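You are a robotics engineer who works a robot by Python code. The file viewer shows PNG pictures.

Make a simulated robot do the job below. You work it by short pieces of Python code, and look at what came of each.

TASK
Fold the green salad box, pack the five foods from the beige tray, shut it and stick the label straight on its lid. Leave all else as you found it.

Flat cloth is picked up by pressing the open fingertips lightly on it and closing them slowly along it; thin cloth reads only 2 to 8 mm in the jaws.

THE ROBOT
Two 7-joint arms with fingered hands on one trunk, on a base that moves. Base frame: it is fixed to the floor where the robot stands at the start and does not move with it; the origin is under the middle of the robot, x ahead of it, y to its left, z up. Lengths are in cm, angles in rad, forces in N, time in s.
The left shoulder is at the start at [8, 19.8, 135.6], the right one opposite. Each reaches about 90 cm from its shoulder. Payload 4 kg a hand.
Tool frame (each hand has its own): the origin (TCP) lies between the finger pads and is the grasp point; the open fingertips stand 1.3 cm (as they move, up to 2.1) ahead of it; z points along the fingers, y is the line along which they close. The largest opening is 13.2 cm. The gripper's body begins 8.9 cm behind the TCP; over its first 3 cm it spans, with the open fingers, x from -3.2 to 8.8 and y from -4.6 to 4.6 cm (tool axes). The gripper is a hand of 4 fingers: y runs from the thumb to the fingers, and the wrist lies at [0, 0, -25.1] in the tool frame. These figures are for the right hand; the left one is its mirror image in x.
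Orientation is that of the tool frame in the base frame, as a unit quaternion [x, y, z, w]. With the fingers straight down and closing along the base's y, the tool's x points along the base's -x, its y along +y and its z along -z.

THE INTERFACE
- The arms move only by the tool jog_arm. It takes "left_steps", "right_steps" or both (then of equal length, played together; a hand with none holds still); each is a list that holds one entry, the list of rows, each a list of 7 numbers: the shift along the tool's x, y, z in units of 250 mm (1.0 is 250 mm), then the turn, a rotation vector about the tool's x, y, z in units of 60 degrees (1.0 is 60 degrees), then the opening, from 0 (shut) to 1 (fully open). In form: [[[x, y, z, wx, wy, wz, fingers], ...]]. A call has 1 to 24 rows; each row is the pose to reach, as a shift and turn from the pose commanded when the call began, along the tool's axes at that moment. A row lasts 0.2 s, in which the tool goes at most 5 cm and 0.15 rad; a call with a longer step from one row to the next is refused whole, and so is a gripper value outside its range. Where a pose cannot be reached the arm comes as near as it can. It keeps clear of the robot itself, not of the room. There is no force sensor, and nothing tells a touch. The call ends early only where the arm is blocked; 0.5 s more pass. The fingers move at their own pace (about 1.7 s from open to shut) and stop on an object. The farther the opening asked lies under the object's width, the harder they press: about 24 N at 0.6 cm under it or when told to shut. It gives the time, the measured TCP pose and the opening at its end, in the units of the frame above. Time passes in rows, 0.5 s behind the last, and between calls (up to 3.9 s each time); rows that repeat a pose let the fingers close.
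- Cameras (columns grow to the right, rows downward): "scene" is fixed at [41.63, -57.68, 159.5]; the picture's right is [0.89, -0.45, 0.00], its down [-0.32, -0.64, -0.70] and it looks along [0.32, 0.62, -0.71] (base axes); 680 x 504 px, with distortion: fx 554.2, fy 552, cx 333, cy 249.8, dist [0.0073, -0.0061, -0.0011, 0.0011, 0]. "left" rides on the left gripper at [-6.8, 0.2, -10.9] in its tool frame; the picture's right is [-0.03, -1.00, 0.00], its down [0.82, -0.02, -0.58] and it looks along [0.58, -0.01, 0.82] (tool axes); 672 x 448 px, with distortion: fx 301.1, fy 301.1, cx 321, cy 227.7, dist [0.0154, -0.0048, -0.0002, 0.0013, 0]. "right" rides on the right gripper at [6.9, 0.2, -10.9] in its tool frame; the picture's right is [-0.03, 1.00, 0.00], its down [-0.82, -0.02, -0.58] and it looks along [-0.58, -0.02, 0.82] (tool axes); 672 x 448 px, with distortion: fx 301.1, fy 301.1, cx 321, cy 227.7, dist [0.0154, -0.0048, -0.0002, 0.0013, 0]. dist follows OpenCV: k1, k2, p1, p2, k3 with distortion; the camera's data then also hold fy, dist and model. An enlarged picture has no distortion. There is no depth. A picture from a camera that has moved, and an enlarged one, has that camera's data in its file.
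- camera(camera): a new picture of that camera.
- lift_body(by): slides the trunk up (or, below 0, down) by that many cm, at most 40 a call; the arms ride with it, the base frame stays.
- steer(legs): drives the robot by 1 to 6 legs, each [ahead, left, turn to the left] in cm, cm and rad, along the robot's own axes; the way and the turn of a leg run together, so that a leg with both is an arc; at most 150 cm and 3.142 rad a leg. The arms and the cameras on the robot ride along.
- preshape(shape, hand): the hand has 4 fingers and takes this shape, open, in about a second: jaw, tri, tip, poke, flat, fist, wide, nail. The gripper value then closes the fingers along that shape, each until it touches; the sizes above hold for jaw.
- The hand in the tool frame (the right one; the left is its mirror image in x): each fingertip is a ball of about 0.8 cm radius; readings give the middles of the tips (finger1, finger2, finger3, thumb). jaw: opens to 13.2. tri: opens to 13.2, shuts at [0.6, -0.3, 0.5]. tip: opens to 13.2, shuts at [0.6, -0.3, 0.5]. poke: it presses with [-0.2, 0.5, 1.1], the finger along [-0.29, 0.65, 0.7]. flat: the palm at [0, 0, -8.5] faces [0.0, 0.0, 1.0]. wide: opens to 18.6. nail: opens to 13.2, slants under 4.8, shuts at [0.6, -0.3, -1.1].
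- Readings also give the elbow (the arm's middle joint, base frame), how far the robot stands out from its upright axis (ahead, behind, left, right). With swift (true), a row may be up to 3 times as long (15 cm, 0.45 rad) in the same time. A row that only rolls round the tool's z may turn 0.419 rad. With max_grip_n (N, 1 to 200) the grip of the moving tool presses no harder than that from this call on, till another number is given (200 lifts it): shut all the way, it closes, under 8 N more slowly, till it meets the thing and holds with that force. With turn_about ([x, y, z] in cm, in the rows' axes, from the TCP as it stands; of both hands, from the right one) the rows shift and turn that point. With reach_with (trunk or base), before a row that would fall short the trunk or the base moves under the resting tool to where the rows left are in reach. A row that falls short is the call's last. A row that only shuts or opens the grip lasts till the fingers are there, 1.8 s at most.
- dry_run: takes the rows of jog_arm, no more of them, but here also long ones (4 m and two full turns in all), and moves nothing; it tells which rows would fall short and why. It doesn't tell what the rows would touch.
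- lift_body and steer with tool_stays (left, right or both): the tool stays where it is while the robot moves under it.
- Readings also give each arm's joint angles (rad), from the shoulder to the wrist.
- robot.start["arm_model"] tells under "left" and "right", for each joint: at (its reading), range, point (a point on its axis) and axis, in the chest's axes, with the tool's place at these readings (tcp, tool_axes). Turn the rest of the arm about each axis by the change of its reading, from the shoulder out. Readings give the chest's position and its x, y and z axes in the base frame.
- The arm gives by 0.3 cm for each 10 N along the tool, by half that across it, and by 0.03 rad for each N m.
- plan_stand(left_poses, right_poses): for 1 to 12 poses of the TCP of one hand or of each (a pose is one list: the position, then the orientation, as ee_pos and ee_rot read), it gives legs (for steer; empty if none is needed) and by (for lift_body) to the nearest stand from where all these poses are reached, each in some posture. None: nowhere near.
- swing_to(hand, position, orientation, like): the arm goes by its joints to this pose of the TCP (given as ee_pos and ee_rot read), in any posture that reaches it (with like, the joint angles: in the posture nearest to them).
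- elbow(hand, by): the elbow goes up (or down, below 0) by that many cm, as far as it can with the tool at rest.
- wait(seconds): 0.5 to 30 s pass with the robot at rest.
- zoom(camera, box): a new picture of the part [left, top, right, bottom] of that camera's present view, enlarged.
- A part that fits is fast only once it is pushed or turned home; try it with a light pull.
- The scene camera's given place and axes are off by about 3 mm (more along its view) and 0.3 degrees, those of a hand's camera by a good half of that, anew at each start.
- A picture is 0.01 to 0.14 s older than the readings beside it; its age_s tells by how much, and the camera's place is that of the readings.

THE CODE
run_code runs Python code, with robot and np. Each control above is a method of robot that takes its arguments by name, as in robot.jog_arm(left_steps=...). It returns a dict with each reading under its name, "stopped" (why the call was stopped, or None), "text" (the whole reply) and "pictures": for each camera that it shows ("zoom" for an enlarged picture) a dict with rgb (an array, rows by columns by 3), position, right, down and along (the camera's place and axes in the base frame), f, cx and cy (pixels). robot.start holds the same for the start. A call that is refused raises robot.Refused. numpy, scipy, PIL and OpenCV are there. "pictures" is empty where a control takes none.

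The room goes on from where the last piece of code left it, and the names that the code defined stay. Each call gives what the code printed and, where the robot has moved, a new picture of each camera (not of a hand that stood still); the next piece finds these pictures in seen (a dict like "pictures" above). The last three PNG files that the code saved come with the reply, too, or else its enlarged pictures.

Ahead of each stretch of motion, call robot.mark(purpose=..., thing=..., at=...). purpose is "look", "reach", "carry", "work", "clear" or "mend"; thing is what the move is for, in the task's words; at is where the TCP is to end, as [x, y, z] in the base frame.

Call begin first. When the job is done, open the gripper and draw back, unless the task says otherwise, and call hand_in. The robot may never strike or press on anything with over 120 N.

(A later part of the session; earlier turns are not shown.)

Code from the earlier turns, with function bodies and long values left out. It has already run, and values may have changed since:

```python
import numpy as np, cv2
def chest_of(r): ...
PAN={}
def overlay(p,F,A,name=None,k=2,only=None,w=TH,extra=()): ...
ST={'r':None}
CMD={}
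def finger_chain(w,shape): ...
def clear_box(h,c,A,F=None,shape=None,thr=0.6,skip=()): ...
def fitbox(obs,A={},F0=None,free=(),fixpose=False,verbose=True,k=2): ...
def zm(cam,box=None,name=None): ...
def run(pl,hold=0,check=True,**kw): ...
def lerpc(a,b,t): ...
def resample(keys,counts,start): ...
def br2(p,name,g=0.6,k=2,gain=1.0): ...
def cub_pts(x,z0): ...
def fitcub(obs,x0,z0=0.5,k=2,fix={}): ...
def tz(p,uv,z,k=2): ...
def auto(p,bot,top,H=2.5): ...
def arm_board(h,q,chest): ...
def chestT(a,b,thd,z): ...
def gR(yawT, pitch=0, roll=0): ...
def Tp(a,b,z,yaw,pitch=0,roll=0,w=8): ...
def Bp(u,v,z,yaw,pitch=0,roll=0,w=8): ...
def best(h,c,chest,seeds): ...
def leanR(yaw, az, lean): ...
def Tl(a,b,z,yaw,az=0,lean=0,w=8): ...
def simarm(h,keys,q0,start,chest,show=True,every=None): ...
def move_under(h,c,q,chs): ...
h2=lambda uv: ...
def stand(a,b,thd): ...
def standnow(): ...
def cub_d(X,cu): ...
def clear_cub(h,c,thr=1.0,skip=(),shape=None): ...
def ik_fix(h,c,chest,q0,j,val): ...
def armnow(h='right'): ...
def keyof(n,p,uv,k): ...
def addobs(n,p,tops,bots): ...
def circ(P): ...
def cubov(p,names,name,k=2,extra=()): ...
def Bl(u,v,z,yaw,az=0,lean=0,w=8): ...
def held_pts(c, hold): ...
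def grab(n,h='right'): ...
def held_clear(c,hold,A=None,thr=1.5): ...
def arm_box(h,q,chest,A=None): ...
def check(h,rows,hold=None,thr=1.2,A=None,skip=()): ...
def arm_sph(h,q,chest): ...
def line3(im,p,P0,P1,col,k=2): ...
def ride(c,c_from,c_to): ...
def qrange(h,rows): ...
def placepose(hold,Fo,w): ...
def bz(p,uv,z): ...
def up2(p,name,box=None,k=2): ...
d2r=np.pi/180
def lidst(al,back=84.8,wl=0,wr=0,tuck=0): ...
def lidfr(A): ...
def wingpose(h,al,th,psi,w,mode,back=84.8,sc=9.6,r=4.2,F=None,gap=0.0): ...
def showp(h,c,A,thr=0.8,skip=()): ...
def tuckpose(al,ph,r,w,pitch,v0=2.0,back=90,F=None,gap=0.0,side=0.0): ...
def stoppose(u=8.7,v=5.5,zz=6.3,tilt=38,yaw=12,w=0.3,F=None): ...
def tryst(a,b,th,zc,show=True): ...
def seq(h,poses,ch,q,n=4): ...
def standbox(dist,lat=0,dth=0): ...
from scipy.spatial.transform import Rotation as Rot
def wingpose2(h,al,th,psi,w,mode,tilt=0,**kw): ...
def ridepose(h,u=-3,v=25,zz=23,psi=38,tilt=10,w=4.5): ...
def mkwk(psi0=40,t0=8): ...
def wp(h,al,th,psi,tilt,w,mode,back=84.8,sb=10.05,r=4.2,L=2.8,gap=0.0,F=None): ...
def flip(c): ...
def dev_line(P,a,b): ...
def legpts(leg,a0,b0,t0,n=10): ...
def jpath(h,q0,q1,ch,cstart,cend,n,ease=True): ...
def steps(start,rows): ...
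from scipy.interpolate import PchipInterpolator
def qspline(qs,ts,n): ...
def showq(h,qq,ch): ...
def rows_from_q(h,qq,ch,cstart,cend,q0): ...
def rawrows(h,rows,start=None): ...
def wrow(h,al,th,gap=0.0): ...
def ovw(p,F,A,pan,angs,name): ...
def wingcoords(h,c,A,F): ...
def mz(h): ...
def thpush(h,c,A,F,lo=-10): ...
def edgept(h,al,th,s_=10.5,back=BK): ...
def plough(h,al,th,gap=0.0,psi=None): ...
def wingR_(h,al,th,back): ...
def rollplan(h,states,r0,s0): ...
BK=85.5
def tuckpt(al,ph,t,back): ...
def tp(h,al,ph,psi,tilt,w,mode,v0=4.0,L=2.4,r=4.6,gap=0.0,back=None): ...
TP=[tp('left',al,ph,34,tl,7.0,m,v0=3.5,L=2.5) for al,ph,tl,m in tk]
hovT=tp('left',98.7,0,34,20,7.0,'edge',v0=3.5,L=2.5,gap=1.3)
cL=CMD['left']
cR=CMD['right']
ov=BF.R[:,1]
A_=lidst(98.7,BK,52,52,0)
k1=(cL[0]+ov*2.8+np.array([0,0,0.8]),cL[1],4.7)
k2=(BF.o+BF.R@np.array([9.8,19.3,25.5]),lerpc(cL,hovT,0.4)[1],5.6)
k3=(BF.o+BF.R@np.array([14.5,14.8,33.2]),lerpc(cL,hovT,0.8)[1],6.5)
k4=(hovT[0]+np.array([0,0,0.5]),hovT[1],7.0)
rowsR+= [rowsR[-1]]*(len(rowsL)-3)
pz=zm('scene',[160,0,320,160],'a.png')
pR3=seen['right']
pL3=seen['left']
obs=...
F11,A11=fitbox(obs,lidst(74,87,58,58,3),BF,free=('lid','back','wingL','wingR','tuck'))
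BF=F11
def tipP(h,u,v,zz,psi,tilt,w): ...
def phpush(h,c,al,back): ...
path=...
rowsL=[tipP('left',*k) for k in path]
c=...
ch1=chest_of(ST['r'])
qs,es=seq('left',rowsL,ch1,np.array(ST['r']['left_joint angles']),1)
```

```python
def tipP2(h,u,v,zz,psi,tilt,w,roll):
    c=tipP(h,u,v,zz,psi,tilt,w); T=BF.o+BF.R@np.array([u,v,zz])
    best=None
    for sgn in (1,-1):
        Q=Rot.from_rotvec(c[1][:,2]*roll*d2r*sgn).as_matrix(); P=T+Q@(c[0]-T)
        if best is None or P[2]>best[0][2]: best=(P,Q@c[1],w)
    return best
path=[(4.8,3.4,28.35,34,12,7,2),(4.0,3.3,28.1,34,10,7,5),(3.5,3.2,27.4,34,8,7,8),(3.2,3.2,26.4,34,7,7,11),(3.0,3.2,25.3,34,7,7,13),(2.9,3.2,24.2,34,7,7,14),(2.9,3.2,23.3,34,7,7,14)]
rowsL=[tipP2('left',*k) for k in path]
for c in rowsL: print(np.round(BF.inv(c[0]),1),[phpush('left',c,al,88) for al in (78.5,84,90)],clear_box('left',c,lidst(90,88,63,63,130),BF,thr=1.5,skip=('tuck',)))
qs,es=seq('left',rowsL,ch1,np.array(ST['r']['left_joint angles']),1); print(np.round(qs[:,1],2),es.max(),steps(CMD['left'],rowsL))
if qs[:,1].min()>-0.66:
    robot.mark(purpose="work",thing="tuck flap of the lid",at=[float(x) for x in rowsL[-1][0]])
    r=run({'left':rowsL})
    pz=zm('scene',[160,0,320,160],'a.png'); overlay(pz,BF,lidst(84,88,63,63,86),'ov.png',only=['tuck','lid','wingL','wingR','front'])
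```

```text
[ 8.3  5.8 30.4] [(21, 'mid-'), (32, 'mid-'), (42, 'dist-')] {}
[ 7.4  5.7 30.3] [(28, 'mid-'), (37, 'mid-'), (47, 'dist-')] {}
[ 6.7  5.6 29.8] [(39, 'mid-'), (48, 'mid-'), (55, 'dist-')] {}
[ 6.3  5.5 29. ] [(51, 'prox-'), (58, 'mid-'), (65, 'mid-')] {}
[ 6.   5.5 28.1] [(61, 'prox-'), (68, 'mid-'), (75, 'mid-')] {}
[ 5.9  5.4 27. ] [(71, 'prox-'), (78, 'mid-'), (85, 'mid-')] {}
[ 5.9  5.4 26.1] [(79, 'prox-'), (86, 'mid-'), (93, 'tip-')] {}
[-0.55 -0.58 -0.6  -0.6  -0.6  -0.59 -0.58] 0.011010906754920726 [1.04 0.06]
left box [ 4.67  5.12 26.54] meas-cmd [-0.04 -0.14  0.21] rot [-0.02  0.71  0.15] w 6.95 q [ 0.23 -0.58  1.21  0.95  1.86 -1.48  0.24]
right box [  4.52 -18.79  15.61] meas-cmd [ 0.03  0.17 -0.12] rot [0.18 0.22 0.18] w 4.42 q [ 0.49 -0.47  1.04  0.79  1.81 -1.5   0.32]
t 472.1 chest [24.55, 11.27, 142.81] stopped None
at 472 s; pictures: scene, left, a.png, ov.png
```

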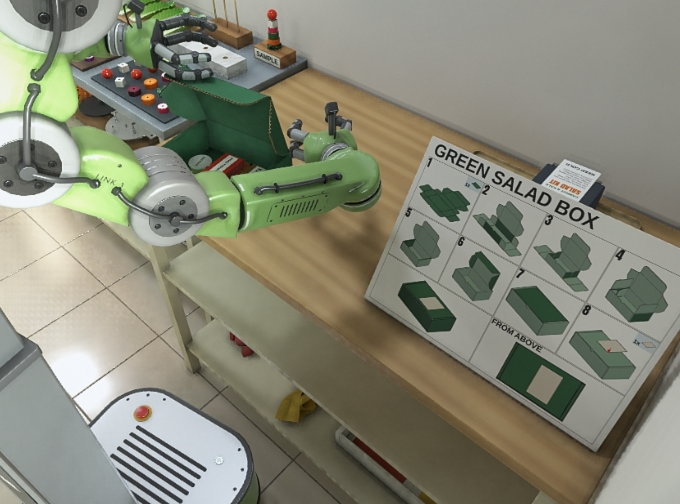

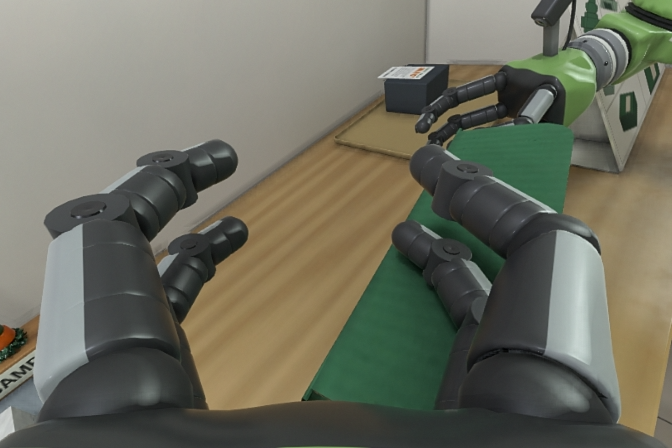

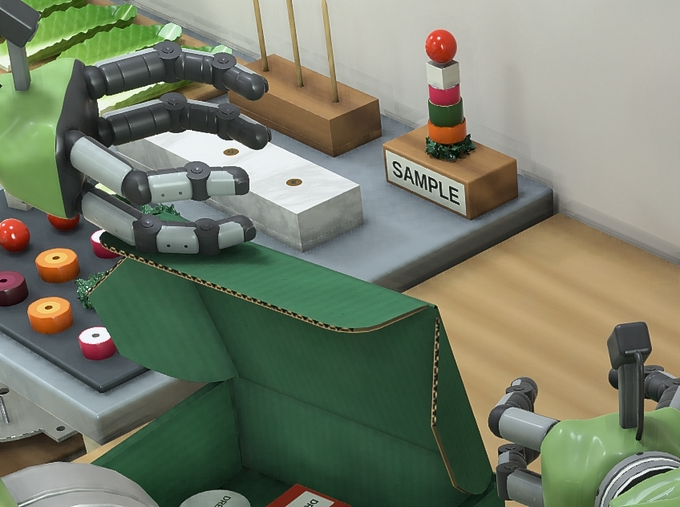

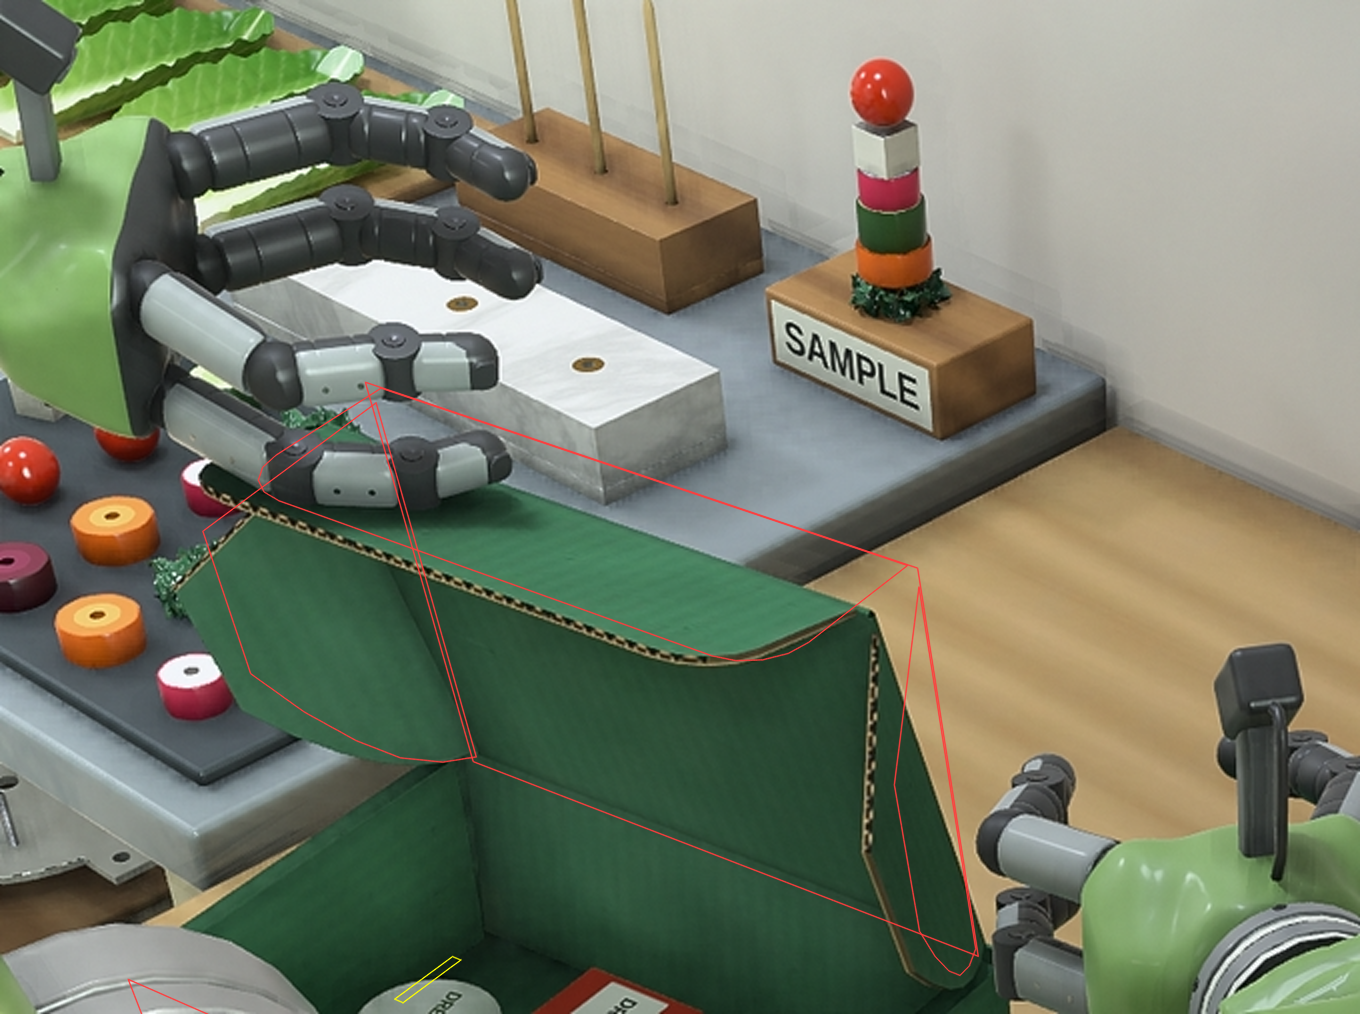

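```python
path=[(2.0,3.6,23.2,31,9,7,16),(1.0,4.0,22.9,28,11,7,18),(0.3,4.3,22.2,26,13,7,20),(0.1,4.4,21.3,25,15,7,21),(0.15,4.4,20.5,25,16,7,22)]
rowsL=[tipP2('left',*k) for k in path]
for c in rowsL: print(np.round(BF.inv(c[0]),1),[phpush('left',c,al,88.6) for al in (76,82)],[clear_box('left',c,lidst(al,88.6,63,63,130),BF,thr=2,skip=('tuck',)) for al in (76,84)])
qs,es=seq('left',rowsL,ch1,np.array(ST['r']['left_joint angles']),1); print(np.round(qs[:,1],2),es.max(),steps(CMD['left'],rowsL))
```

```text
[ 5.1  5.5 26.2] [(74, 'prox-'), (85, 'tip-')] [{'lid': (1.52, 'tip-')}, {}]
[ 4.2  5.6 26. ] [(79, 'tip-'), (88, 'tip-')] [{}, {}]
[ 3.5  5.6 25.4] [(89, 'tip-'), (95, 'tip-')] [{}, {}]
[ 3.3  5.5 24.5] [(101, 'tip-'), (103, 'tip-')] [{}, {'lid': (1.37, 'tip+')}]
[ 3.3  5.4 23.8] [(111, 'tip-'), (110, 'tip-')] [{}, {'lid': (0.91, 'tip+')}]
[-0.56 -0.55 -0.54 -0.53 -0.53] 0.008283519787340595 [0.96 0.08]
at 472 s; pictures: none, as the robot has not moved
```

```python
robot.mark(purpose="work",thing="tuck flap of the lid",at=[float(x) for x in rowsL[-1][0]])
r=run({'left':rowsL})
pz=zm('scene',[160,20,320,180],'a.png'); overlay(pz,BF,lidst(80,88,63,63,108),'ov.png',only=['tuck','lid','wingL','wingR','front'])
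```

```text
left box [ 2.18  5.33 24.45] meas-cmd [ 0.04 -0.08  0.46] rot [-0.32  0.52  0.11] w 6.99 q [ 0.25 -0.53  1.22  0.93  1.82 -1.74  0.24]
right box [  4.53 -18.77  15.59] meas-cmd [ 0.03  0.19 -0.14] rot [0.19 0.15 0.24] w 4.42 q [ 0.49 -0.47  1.04  0.79  1.81 -1.5   0.32]
t 473.6 chest [24.54, 11.29, 142.81] stopped None
at 474 s; pictures: scene, left, a.png, ov.png
```

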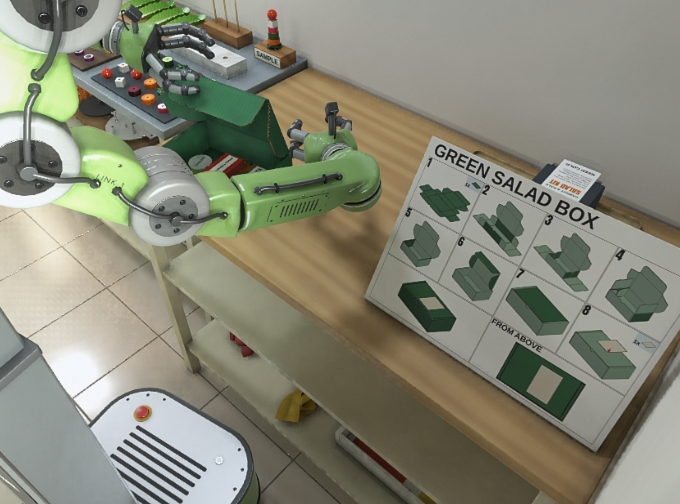

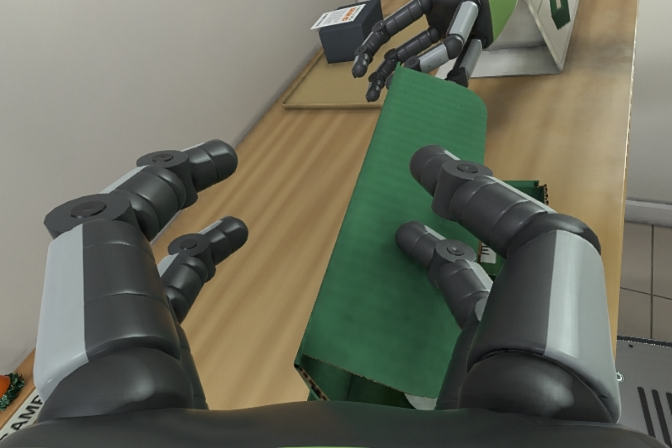

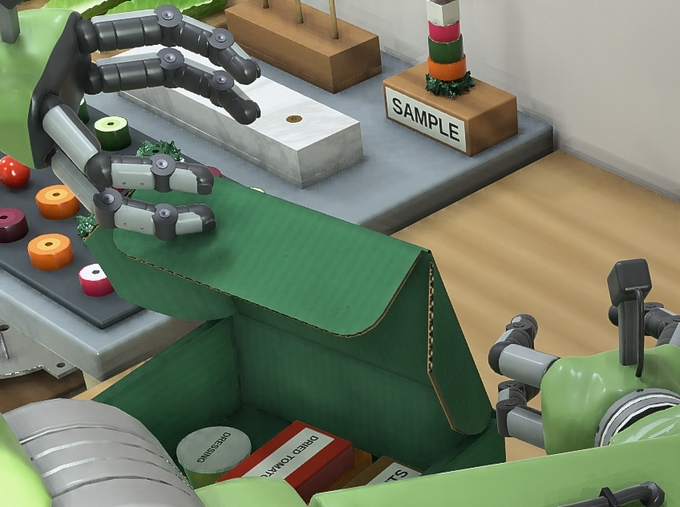

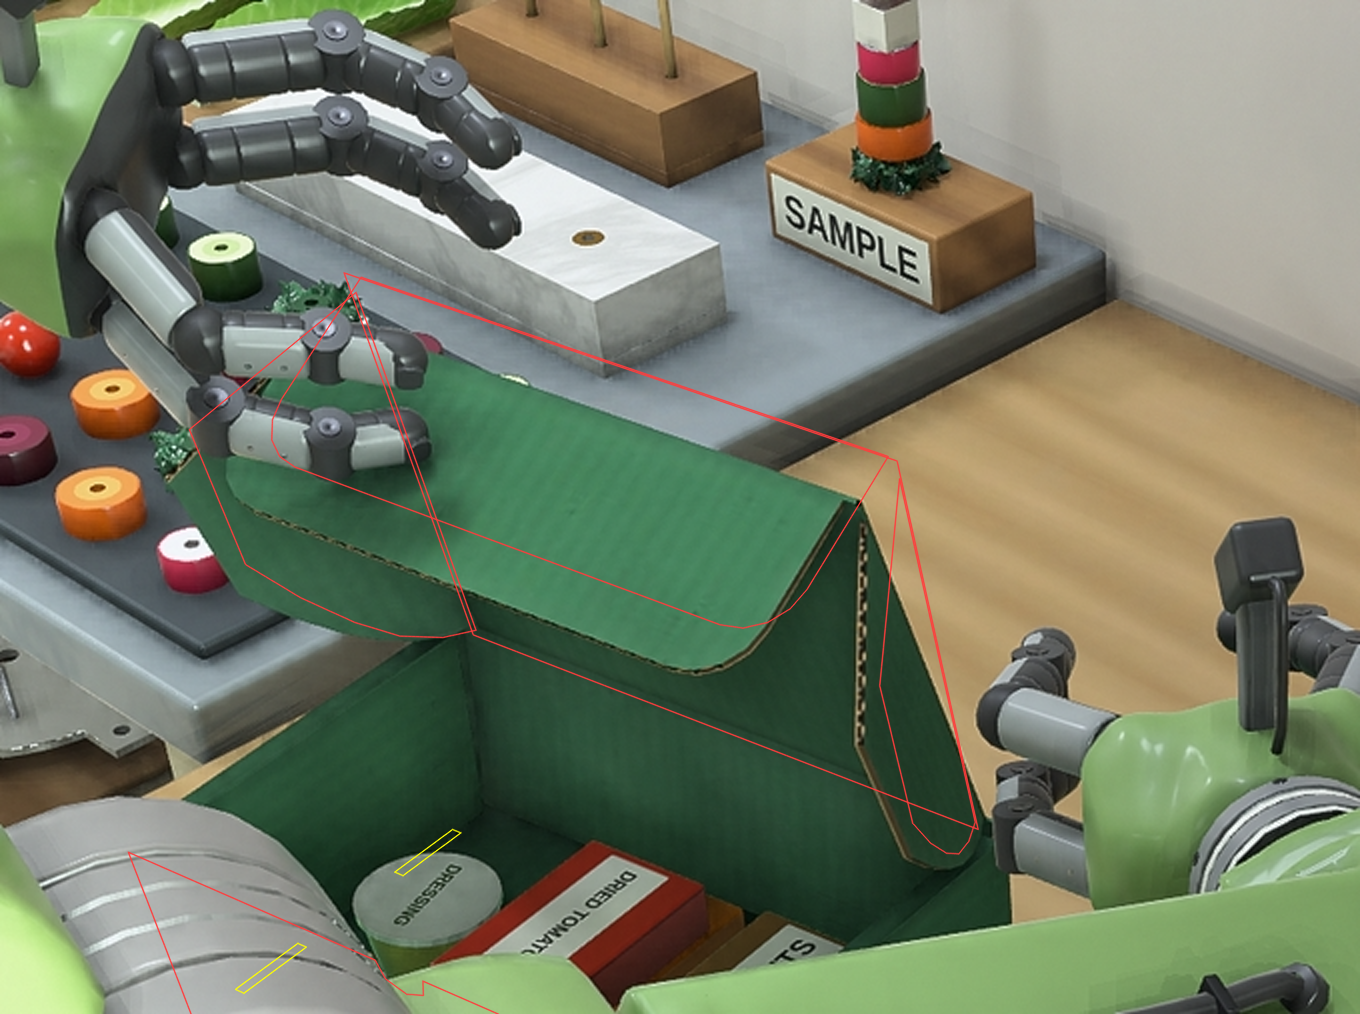

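```python
pR3=zm('right'); pL3=seen['left']
obs=[(pz,'lid',(30.05,-11,0.15),(856,503)),(pz,'wingR',(27.1,-17.6,0.15),(861,745)),(pz,'wingR',(21.6,-17.6,0.15),(906,858)),(pz,'wingL',(27.1,17.6,0.15),(168,480)),(pz,'wingL',(21.6,17.6,0.15),(241,596)),(pz,'tuck',(36.9,-8.5,0.15),(680,672)),(pz,'tuck',(36.9,8.5,0.15),(258,514)),(pz,'back',(15.1,11.3,0.3),(462,640)),
(pL3,'lid',(30.05,11,0.15),(592,726)),(pL3,'lid',(30.05,-11,0.15),(799,133))]
F12,A12=fitbox(obs,lidst(73,88,68,68,100),BF,free=('lid','back','wingL','wingR','tuck')); print(BF.inv(F12.o),(F12.th-BF.th)/d2r,'alpha',180-A12['lid']-A12['back'])
overlay(pR3,F12,A12,'ov.png',only=['tuck','lid','wingL','wingR','front','sideL','sideR','back','topR'])
pzz=zm('scene',[255,135,305,180],'a.png'); br2(pzz,'a.png',0.55,1,1.0); pzy=zm('scene',[175,100,225,140]); br2(pzy,'b.png',0.55,1,1.0)
```

```text
pose [62.31 37.62 84.15] 30.48 deg in old frame [-2.01  0.23  0.  ] {'lid': np.float64(34.7), 'back': np.float64(72.2), 'wingL': np.float64(63.7), 'wingR': np.float64(61.6), 'tuck': np.float64(103.3)} res [0.13 0.05 0.18 0.06 0.24 0.07 0.06 0.17 0.15 0.16]
[-2.01  0.23  0.  ] -0.2581829120251898 alpha 73.10505414149196
at 474 s; pictures: ov.png, a.png, b.png
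```

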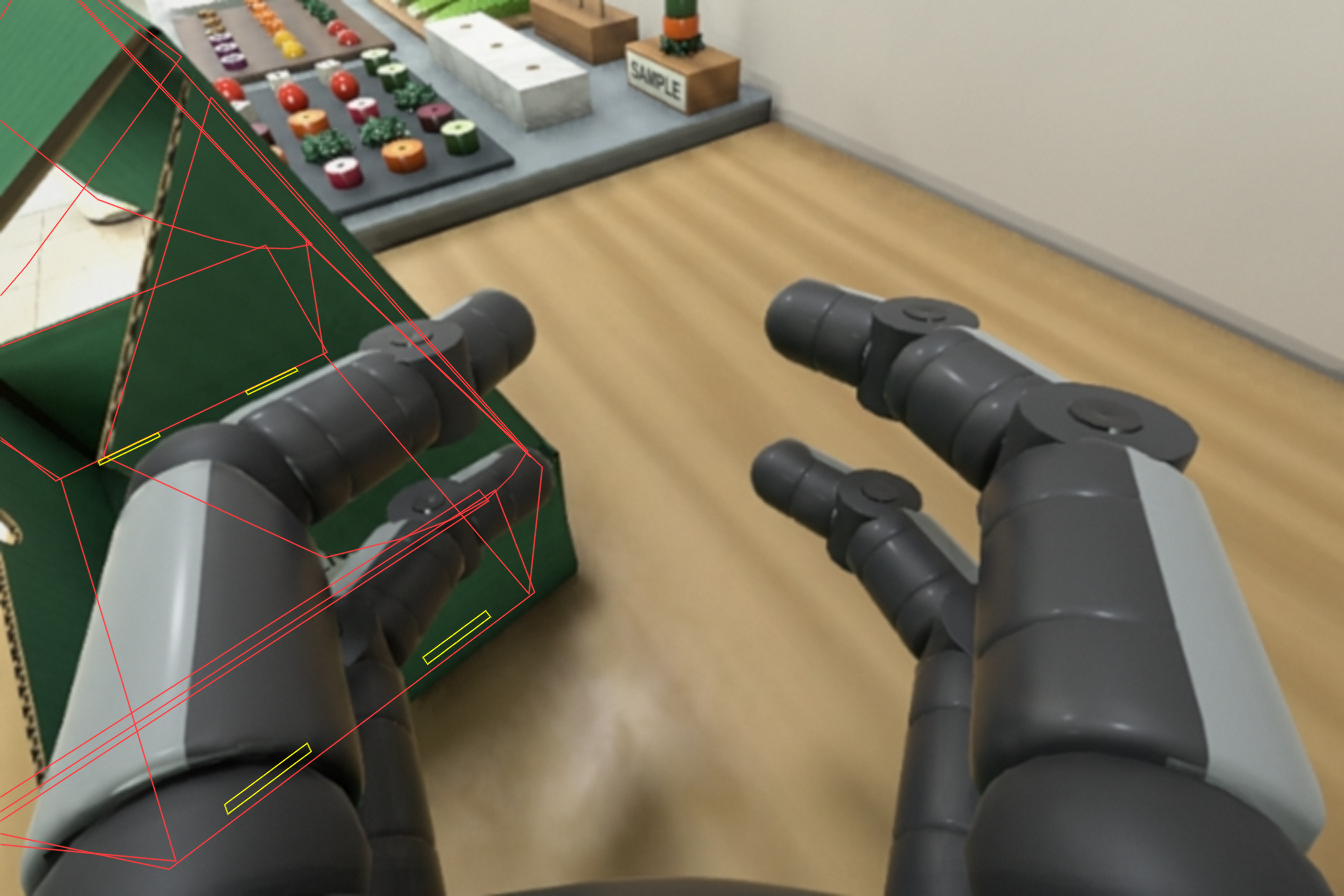

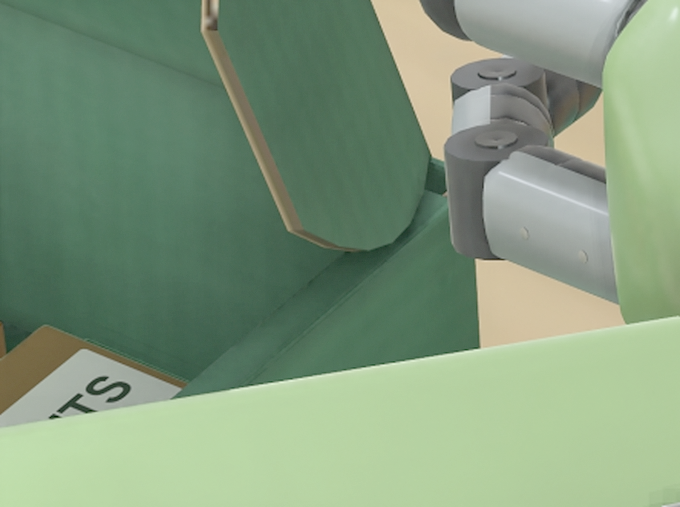

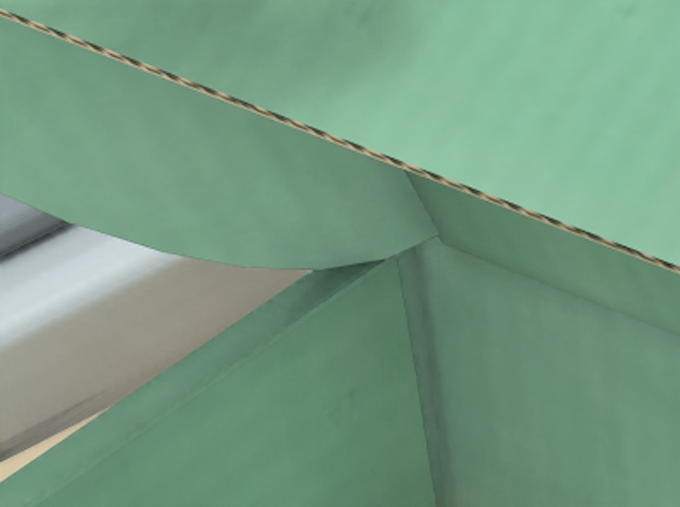

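```python
BK=86.5
def plough(h,al,th,gap=0.0,psi=42,tilt=14,L=2.35,sb=10.0): return wp(h,al,th,psi,tilt,4.5,'edge',back=BK,sb=sb,L=L,gap=gap)
preL=plough('left',88,63,1.6)
cL=CMD['left']
ks=[tipP2('left',0.6,4.4,22.3,27,14,7,19),tipP2('left',1.6,4.8,25.0,30,13,7,14),tipP2('left',2.4,6.5,27.8,33,13,6.7,9),tipP2('left',3.0,11.5,28.0,36,13,6,5),tipP2('left',3.5,16.0,24.0,39,14,5.3,2),preL]
rowsL=resample(ks,[2,2,2,2,2,4],cL)
for c in rowsL: showp('left',c,lidst(88,BK,63,63,53),thr=1.2)
ch1=chest_of(ST['r']); qs,es=seq('left',rowsL,ch1,np.array(ST['r']['left_joint angles']),1); print(np.round(qs[:,1],2),es.max(),steps(cL,rowsL))
```

```text
l [ 3.58  5.58 24.61] w 7.0 wrist [-7.  27.4 31.1] {'lid': (0.87, 'tip+'), 'tuck': (0.72, 'tip+')}
l [ 3.82  5.74 25.43] w 7.0 wrist [-7.2 27.4 31.5] {}
l [ 4.36  6.15 26.63] w 7.0 wrist [-7.3 27.6 32.5] {'tuck': (0.55, 'tip-')}
l [ 4.91  6.55 27.83] w 7.0 wrist [-7.3 27.7 33.5] {'tuck': (0.46, 'tip-')}
l [ 5.27  7.54 29.05] w 6.85 wrist [-7.5 28.4 34.7] {'tuck': (-0.92, 'tip-')}
l [ 5.63  8.53 30.28] w 6.7 wrist [-7.7 29.  35.9] {'tuck': (0.46, 'tip-')}
l [ 5.78 11.09 30.23] w 6.35 wrist [-8.1 31.2 35.9] {'tuck': (0.69, 'tip-')}
l [ 5.93 13.64 30.18] w 6.0 wrist [-8.4 33.4 35.8] {}
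l [ 6.02 15.89 28.08] w 5.65 wrist [-8.8 35.3 33.9] {}
l [ 6.12 18.15 25.98] w 5.3 wrist [-9.2 37.1 32.1] {}
l [ 6.3  18.2  23.47] w 5.1 wrist [-9.3 36.9 29.4] {}
l [ 6.48 18.25 20.95] w 4.9 wrist [-9.4 36.8 26.7] {}
l [ 6.65 18.3  18.44] w 4.7 wrist [-9.6 36.6 24.1] {}
l [ 6.83 18.35 15.92] w 4.5 wrist [-9.7 36.4 21.4] {}
[-0.54 -0.55 -0.56 -0.57 -0.59 -0.6  -0.58 -0.55 -0.52 -0.47 -0.44 -0.41 -0.37 -0.32] 0.008019119446940963 [3.08 0.06]
at 474 s; pictures: none, as the robot has not moved
```

```python
ks[2]=tipP2('left',2.4,6.3,28.5,33,13,6.7,9); ks[3]=tipP2('left',3.0,11.5,28.6,36,13,6,5)
rowsL=resample(ks,[2,2,2,2,2,4],cL)
robot.mark(purpose="reach",thing="left wing of the lid",at=[float(x) for x in preL[0]])
r=run({'left':rowsL})
pR3=zm('right'); pL3=seen['left']; pL3=zm('left')
pz=zm('scene',[160,20,320,180],'a.png'); A_=lidst(88,BK,63,63,53)
overlay(pz,BF,A_,'ov.png',only=['tuck','lid','wingL','wingR','front']); overlay(pR3,BF,A_,'a.png',only=['tuck','lid','wingL','wingR','front','sideR']); overlay(pL3,BF,A_,'b.png',only=['tuck','lid','wingL','wingR','front','sideL'])
```

```text
left box [ 6.21 17.9  16.12] meas-cmd [-0.19 -0.21 -0.  ] rot [-0.11  0.17 -0.  ] w 4.55 q [ 0.52 -0.34  1.    0.68  1.87 -1.61  0.27]
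right box [  4.55 -18.77  15.61] meas-cmd [ 0.06  0.19 -0.12] rot [0.17 0.31 0.23] w 4.42 q [ 0.49 -0.46  1.02  0.81  1.81 -1.5   0.32]
t 476.8 chest [24.57, 11.42, 142.8] stopped None
at 477 s; pictures: scene, left, ov.png, a.png, b.png
```

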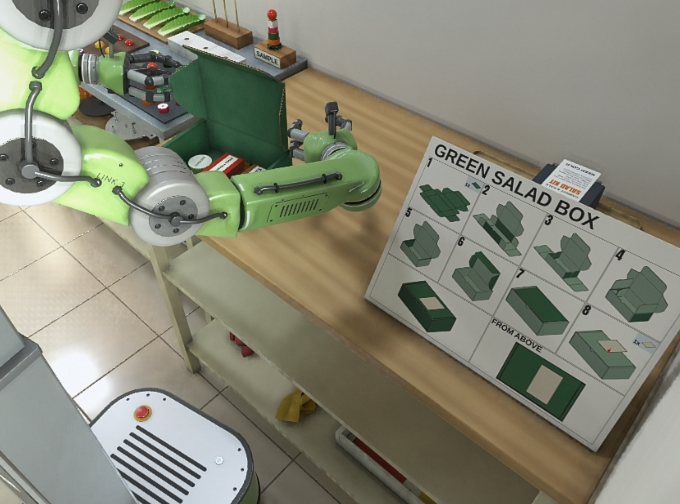

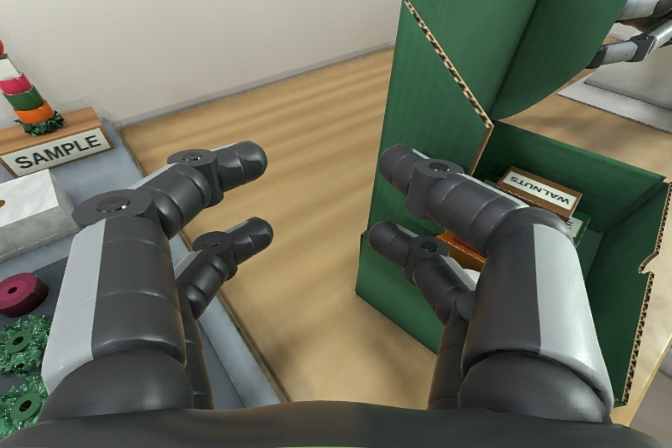

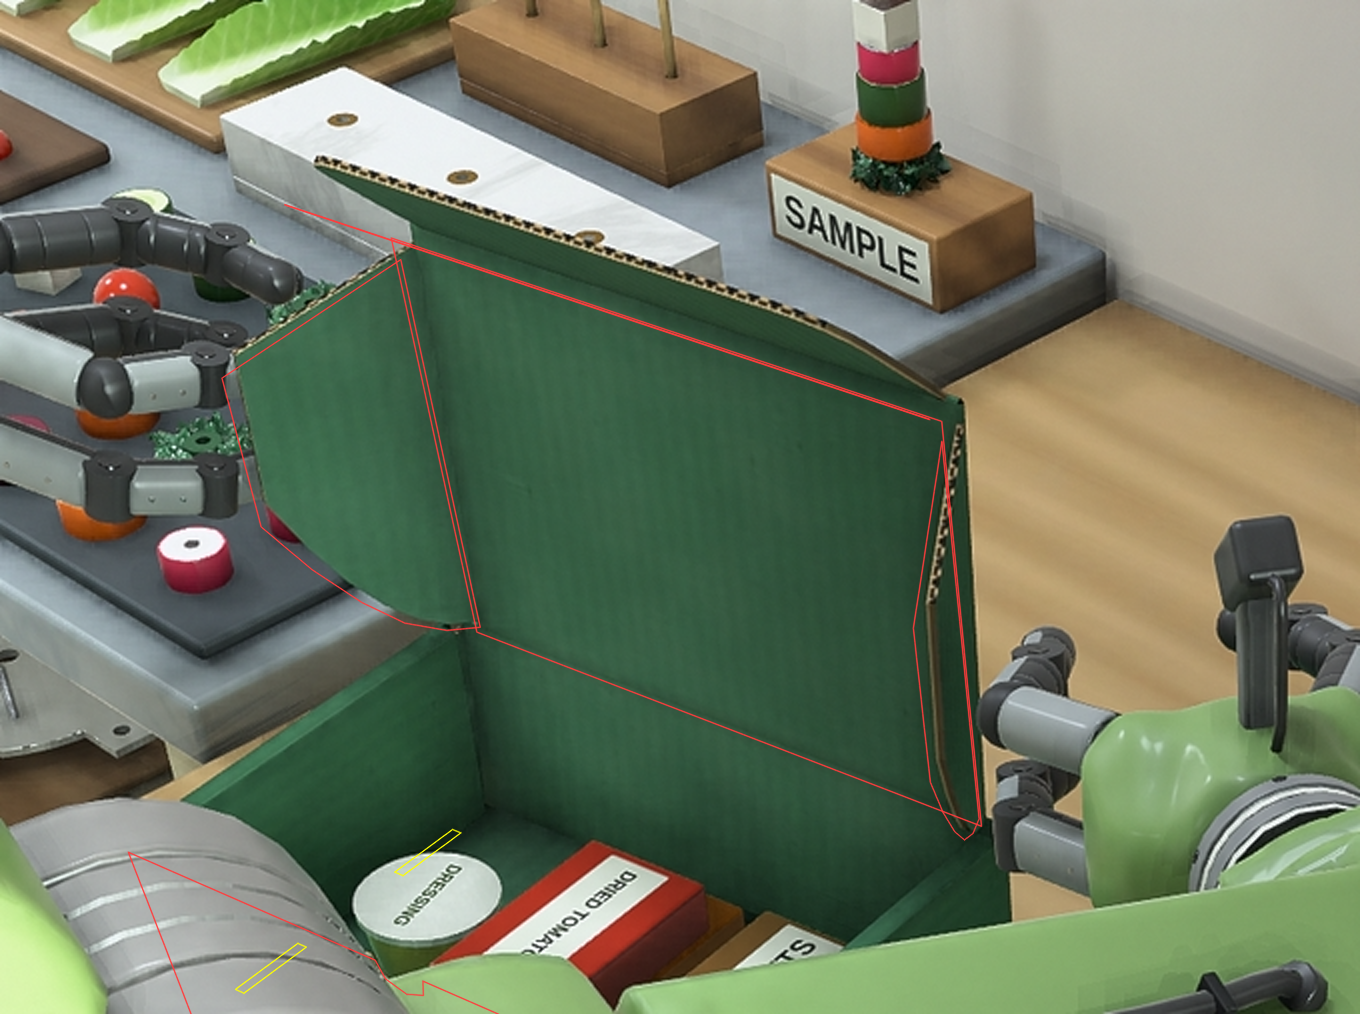

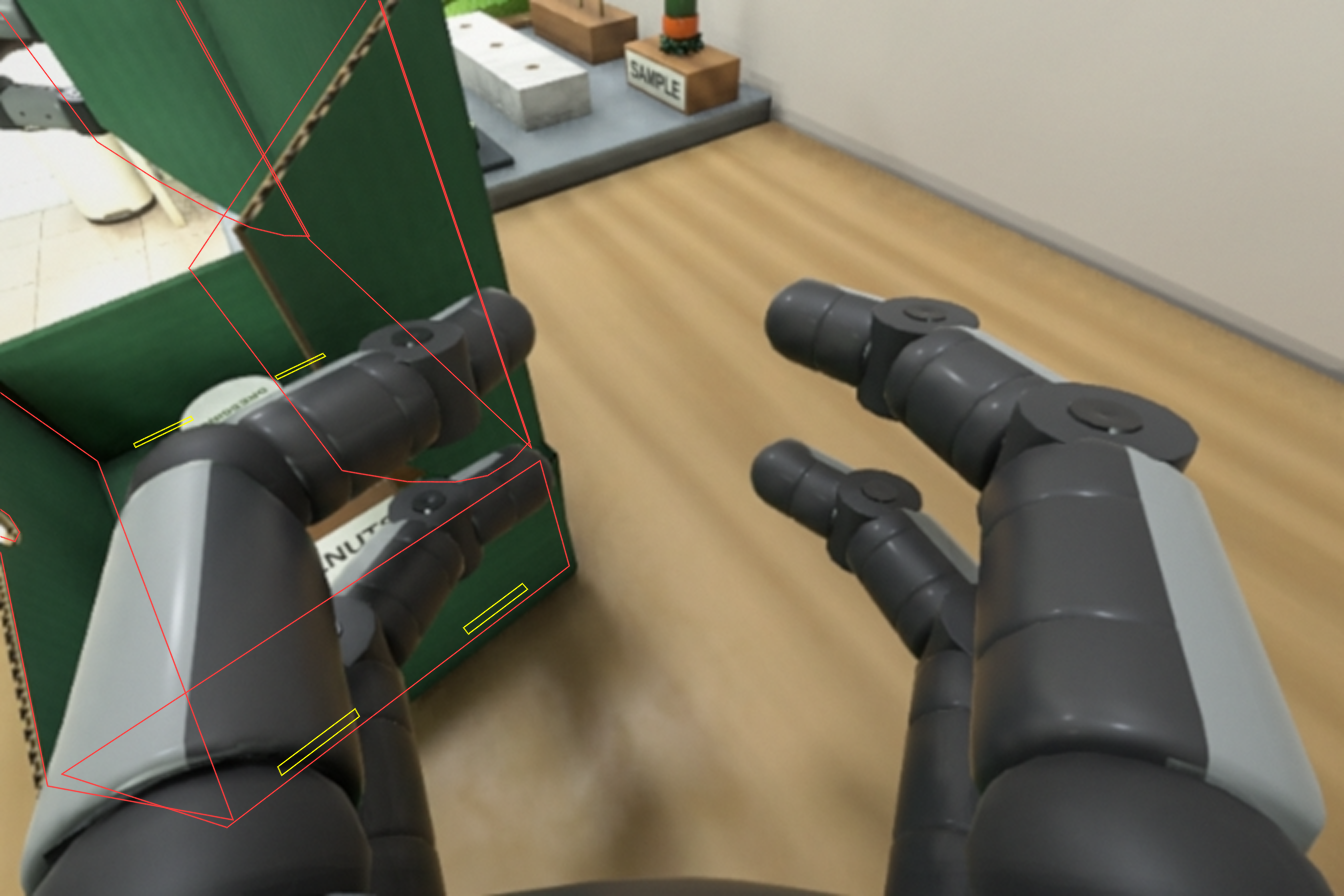

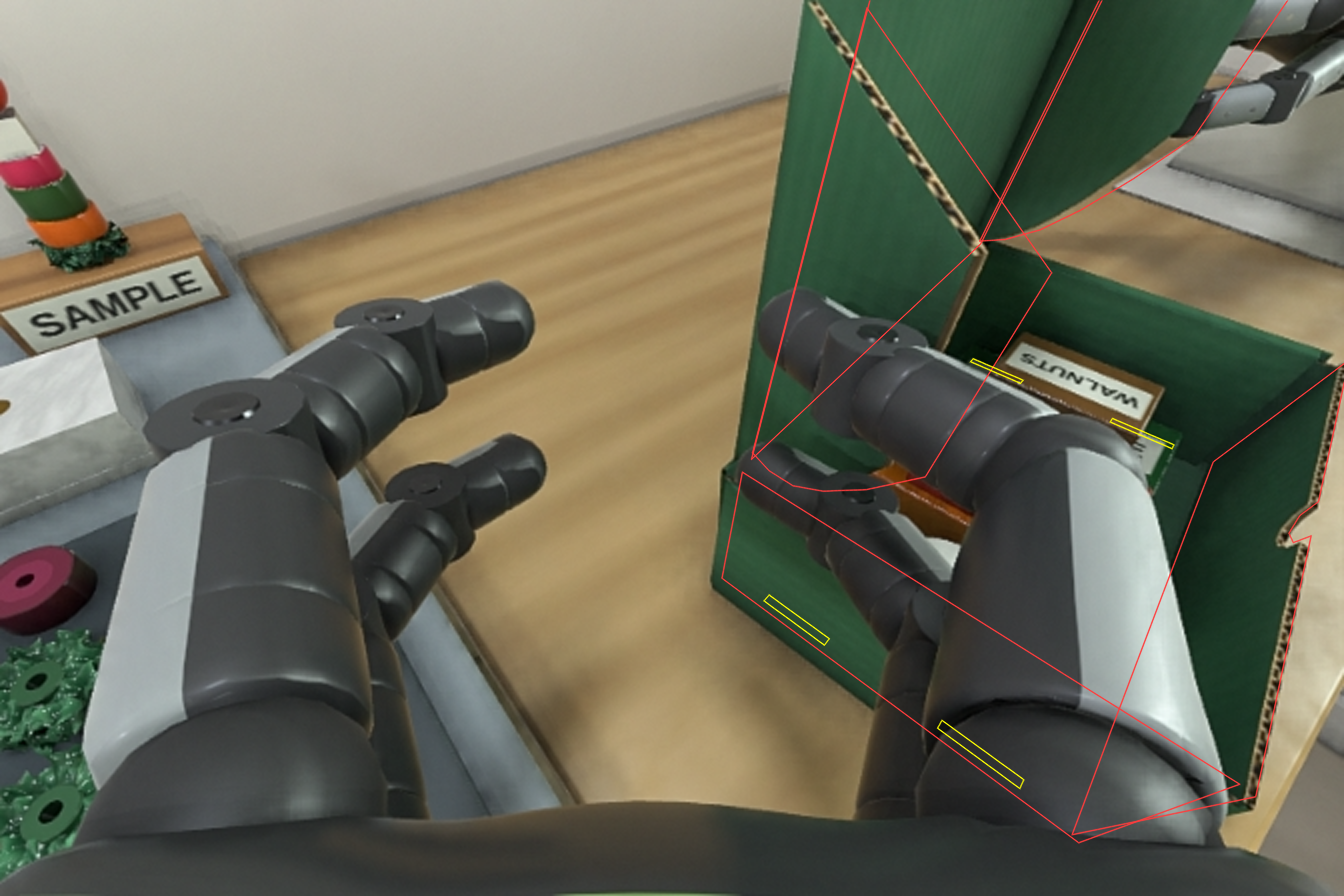

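```python
obs=[(pz,'lid',(30.05,-11,0.15),(962,401)),(pz,'wingR',(27.1,-17.6,0.15),(933,602)),(pz,'wingL',(27.1,17.6,0.15),(234,355)),(pz,'tuck',(36.9,-8.5,0.15),(826,324)),
(pR3,'wingR',(27.1,-17.6,0.15),(238,228)),(pR3,'base',(7.8,-12.22,0),(577,568)),(pR3,'front',(-14.1,0,0.3),(20,536)),(pR3,'back',(15.1,-11.83,0),(557,452)),
(pL3,'wingL',(27.1,17.6,0.15),(982,253)),(pL3,'base',(7.8,12.22,0),(712,586)),(pL3,'front',(-14.1,0,0.3),(1280,538)),(pL3,'back',(15.1,11.83,0),(722,472)),(pL3,'front',(-15.1,11.83,0.15),(1250,806)),(pL3,'wingR',(21.6,-17.6,0.15),(1172,136))]
F13,A13=fitbox(obs,lidst(92,BK,62,62,45),BF,free=('lid','back','wingL','wingR','tuck')); print(BF.inv(F13.o),(F13.th-BF.th)/d2r,'alpha',180-A13['lid']-A13['back'])
BF=F13; al0=180-A13['lid']-A13['back']
key=np.array([[al0,70,41,14,4.6,BK],[al0,86,33,16,5,BK],[al0,95,20,20,5.2,BK],[al0,100,6,25,5.0,BK],[al0,106,-8,28,4.2,BK],[al0-3,110,-13,29,3.6,87],[78,109,-14,29,3.5,88.5],[62,108,-15,29,3.5,89.5],[50,107,-17,29,3.5,90],[43,106,-19,29,3.6,90]])
tt=np.array([0,1.6,3.4,5.2,7,8.3,10.3,12.5,14.5,16.])
states=[tuple(PchipInterpolator(tt,key,axis=0)(t)) for t in np.arange(17)]
ch1=chest_of(ST['r']); RW={}
for h in ('right','left'):
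    rows,log=rollplan(h,states,4.7,10.0); RW[h]=(rows,log)
    qs,es=seq(h,rows,ch1,np.array(ST['r'][h+'_joint angles']),1); print(h,steps(rows[0],rows),'J2',np.round(qs[::2,1],2),'J6',np.round(qs[::2,5],2),es.max(),[arm_board(h,q,ch1)[0] for q in qs[::2]] if h=='right' else '')
for c,st_,lg_ in zip(RW['right'][0],states,RW['right'][1]):
    A_=lidst(st_[0],st_[5],st_[1],st_[1],46); H,s,d=lidfr(A_); rb=BF.inv(c[0]+c[1]@np.array([1.8,c[2]/2+0.8,0.5]))-H
    print(np.round(st_[:5],0),np.round(lg_,1),'rear out %.2f fwd %.2f s %.1f'%(-rb[1]-11,rb@d,rb@s),clear_box('right',c,A_,BF,thr=1.0,skip=('wingR',)))
```

```text
pose [64.22 38.52 84.15] 31.01 deg in old frame [0.1  0.03 0.  ] {'lid': np.float64(7.1), 'back': np.float64(82.6), 'wingL': np.float64(61.5), 'wingR': np.float64(66.6), 'tuck': np.float64(48.9)} res [0.17 0.22 0.17 1.4  0.06 0.06 0.33 0.33 0.19 0.19 0.46 0.42 0.47 0.45]
[0.1  0.03 0.  ] 0.2661522675146826 alpha 90.37017390117677
right [1.25 0.15] J2 [-0.55 -0.4  -0.12  0.2   0.39  0.18 -0.08 -0.24 -0.32] J6 [-1.45 -1.64 -1.91 -2.15 -2.28 -2.27 -2.18 -2.07 -1.99] 0.002868538490205095 [7.0, 4.7, 3.0, 6.1, 9.7, 8.4, 6.8, 6.9, 7.6]
left [1.25 0.15] J2 [-0.41 -0.25  0.05  0.41  0.62  0.36  0.07 -0.11 -0.2 ] J6 [-1.59 -1.77 -2.01 -2.21 -2.32 -2.33 -2.27 -2.18 -2.11] 0.00838887340389994 
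[90. 70. 41. 14.  5.] [ 4.7 10. ] rear out 6.57 fwd -0.59 s 10.0 {}
[90. 81. 36. 15.  5.] [ 4.5 10. ] rear out 5.47 fwd -0.94 s 10.0 {}
[90. 89. 30. 17.  5.] [ 4.3 10. ] rear out 4.44 fwd -1.48 s 10.0 {}
[90. 93. 23. 19.  5.] [ 4.1 10.1] rear out 3.36 fwd -2.07 s 10.1 {}
[90. 97. 15. 22.  5.] [ 4.  10.1] rear out 2.27 fwd -2.48 s 10.1 {}
[90. 99.  8. 25.  5.] [ 3.8 10.1] rear out 1.18 fwd -2.65 s 10.1 {}
[ 90. 103.  -1.  27.   5.] [ 3.7 10.2] rear out 0.04 fwd -2.53 s 10.2 {}
[ 90. 106.  -8.  28.   4.] [ 3.5 10.2] rear out -0.86 fwd -2.10 s 10.2 {}
[ 88. 110. -12.  29.   4.] [ 3.4 10.2] rear out -1.38 fwd -1.63 s 10.2 {'lid': (0.68, 'tip+')}
[ 85. 110. -13.  29.   4.] [ 3.4 10.2] rear out -1.45 fwd -1.50 s 10.2 {'lid': (0.55, 'tip+')}
[ 80. 109. -14.  29.   4.] [ 3.4 10.2] rear out -1.44 fwd -1.44 s 10.2 {'lid': (0.49, 'tip+')}
[ 73. 109. -14.  29.   4.] [ 3.4 10.2] rear out -1.44 fwd -1.43 s 10.2 {'lid': (0.48, 'tip+')}
[ 66. 108. -15.  29.   4.] [ 3.4 10.2] rear out -1.45 fwd -1.42 s 10.2 {'lid': (0.47, 'tip+')}
[ 59. 108. -15.  29.   4.] [ 3.4 10.2] rear out -1.48 fwd -1.40 s 10.2 {'lid': (0.45, 'tip+')}
[ 53. 107. -16.  29.   4.] [ 3.4 10.2] rear out -1.54 fwd -1.38 s 10.2 {'lid': (0.43, 'tip+')}
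[ 47. 107. -18.  29.   4.] [ 3.4 10.2] rear out -1.61 fwd -1.38 s 10.2 {'lid': (0.43, 'tip+')}
[ 43. 106. -19.  29.   4.] [ 3.4 10.2] rear out -1.71 fwd -1.43 s 10.2 {'lid': (0.48, 'tip+')}
at 477 s; pictures: none, as the robot has not moved
```

```python
obs2=[o_ for o_ in obs if o_[1]!='tuck']
F13,A13=fitbox(obs2,lidst(92,BK,62,62,45),BF,free=('lid','back','wingL','wingR')); print(BF.inv(F13.o),(F13.th-BF.th)/d2r,'alpha',180-A13['lid']-A13['back'])
BF=F13; al0=180-A13['lid']-A13['back']; BK=float(np.clip(A13['back'],84.5,88))
key=np.array([[al0,70,41,14,4.6,BK],[al0,86,33,16,4.8,BK],[al0,95,20,20,4.8,BK],[al0,100,6,25,4.5,BK],[al0,106,-8,28,3.7,BK],[al0-2,110,-13,29,3.15,BK+0.5]])
tt=np.array([0,1.6,3.4,5.2,7,9])
states=[tuple(PchipInterpolator(tt,key,axis=0)(t)) for t in np.linspace(0,9,11)]
rows={}
for h in ('right','left'):
    rr,log=rollplan(h,states,4.7,10.0); RW[h]=(rr,log)
    th0=A13['wingR' if h=='right' else 'wingL']
    pre=wp(h,al0,th0,42,14,4.5,'edge',back=BK,sb=10.0,L=2.35,gap=0.3)
    rows[h]=[lerpc(CMD[h],pre,0.5),pre]+rr
    print(h,steps(CMD[h],rows[h]),[np.round(BF.inv(c[0]),1).tolist() for c in [CMD[h]]+rows[h][:4]],log[-1])
    qs,es=seq(h,rows[h],ch1,np.array(ST['r'][h+'_joint angles']),1); print('  J2',np.round(qs[:,1],2),es.max(),[arm_board(h,q,ch1)[0] for q in qs] if h=='right' else '')
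c=rows['right'][-1]; print(clear_box('right',c,lidst(al0-2,BK+.5,110,110,46),BF,thr=2))
```

```text
pose [64.15 38.66 84.15] 30.89 deg in old frame [0.01 0.15 0.  ] {'lid': np.float64(6.9), 'back': np.float64(83.2), 'wingL': np.float64(61.7), 'wingR': np.float64(64.4)} res [0.08 0.21 0.03 0.07 0.19 0.48 0.28 0.03 0.06 0.31 0.35 0.29 0.44]
[0.01 0.15 0.  ] -0.11167017491107416 alpha 89.98968181976254
right [1.1  0.14] [[7.0, -19.0, 15.5], [6.9, -18.0, 15.7], [6.8, -17.0, 15.9], [6.0, -16.2, 15.9], [6.1, -15.4, 16.0]] (np.float64(3.39), np.float64(10.19))
  J2 [-0.49 -0.52 -0.55 -0.5  -0.42 -0.31 -0.19 -0.06  0.08  0.25  0.36  0.4   0.39] 0.004311871194501066 [5.4, 6.3, 7.0, 6.2, 5.1, 3.9, 3.2, 3.5, 4.7, 7.0, 8.9, 9.7, 9.9]
left [1.41 0.14] [[6.8, 18.1, 15.9], [6.8, 17.7, 15.9], [6.9, 17.3, 15.9], [6.0, 16.2, 15.9], [6.1, 15.4, 16.0]] (np.float64(3.39), np.float64(10.19))
  J2 [-0.34 -0.35 -0.4  -0.34 -0.26 -0.14 -0.01  0.13  0.29  0.48  0.61  0.66  0.64] 0.007633204974970885 
{'lid': (0.17, 'tip+'), 'wingR': (0.0, 'tip-')}
at 477 s; pictures: none, as the robot has not moved
```

```python
for h in ('right','left'):
    th0=A13['wingR' if h=='right' else 'wingL']
    pre=wp(h,al0,th0,42,14,4.5,'face',back=BK,sb=10.0,r=4.75,gap=0.5)
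    rows[h]=[lerpc(CMD[h],pre,0.55),pre]+RW[h][0]
    print(steps(CMD[h],rows[h]))
robot.mark(purpose="work",thing="wings of the lid",at=[float(x) for x in rows['right'][-1][0]])
r=run(rows)
pR3=zm('right'); pL3=zm('left'); A_=lidst(al0-2,BK+.5,110,110,46)
ovw(pR3,BF,A_,'wingR',[100,110,120],'a.png'); ovw(pL3,BF,A_,'wingL',[100,110,120],'b.png')
```

```text
[1.11 0.14]
[1.15 0.14]
left box [ 6.44 11.33 16.52] meas-cmd [ 0.11 -0.1  -0.07] rot [-0.09  0.15 -0.23] w 3.09 q [ 0.25  0.6   0.48  0.25  1.82 -2.38  0.39]
right box [  5.06 -11.3   16.52] meas-cmd [ 0.03  0.18 -0.07] rot [0.19 0.34 0.15] w 3.22 q [ 0.24  0.37  0.75  0.26  1.81 -2.29  0.42]
t 479.9 chest [24.7, 11.45, 142.17] stopped None
at 480 s; pictures: scene, right, left, a.png, b.png
```

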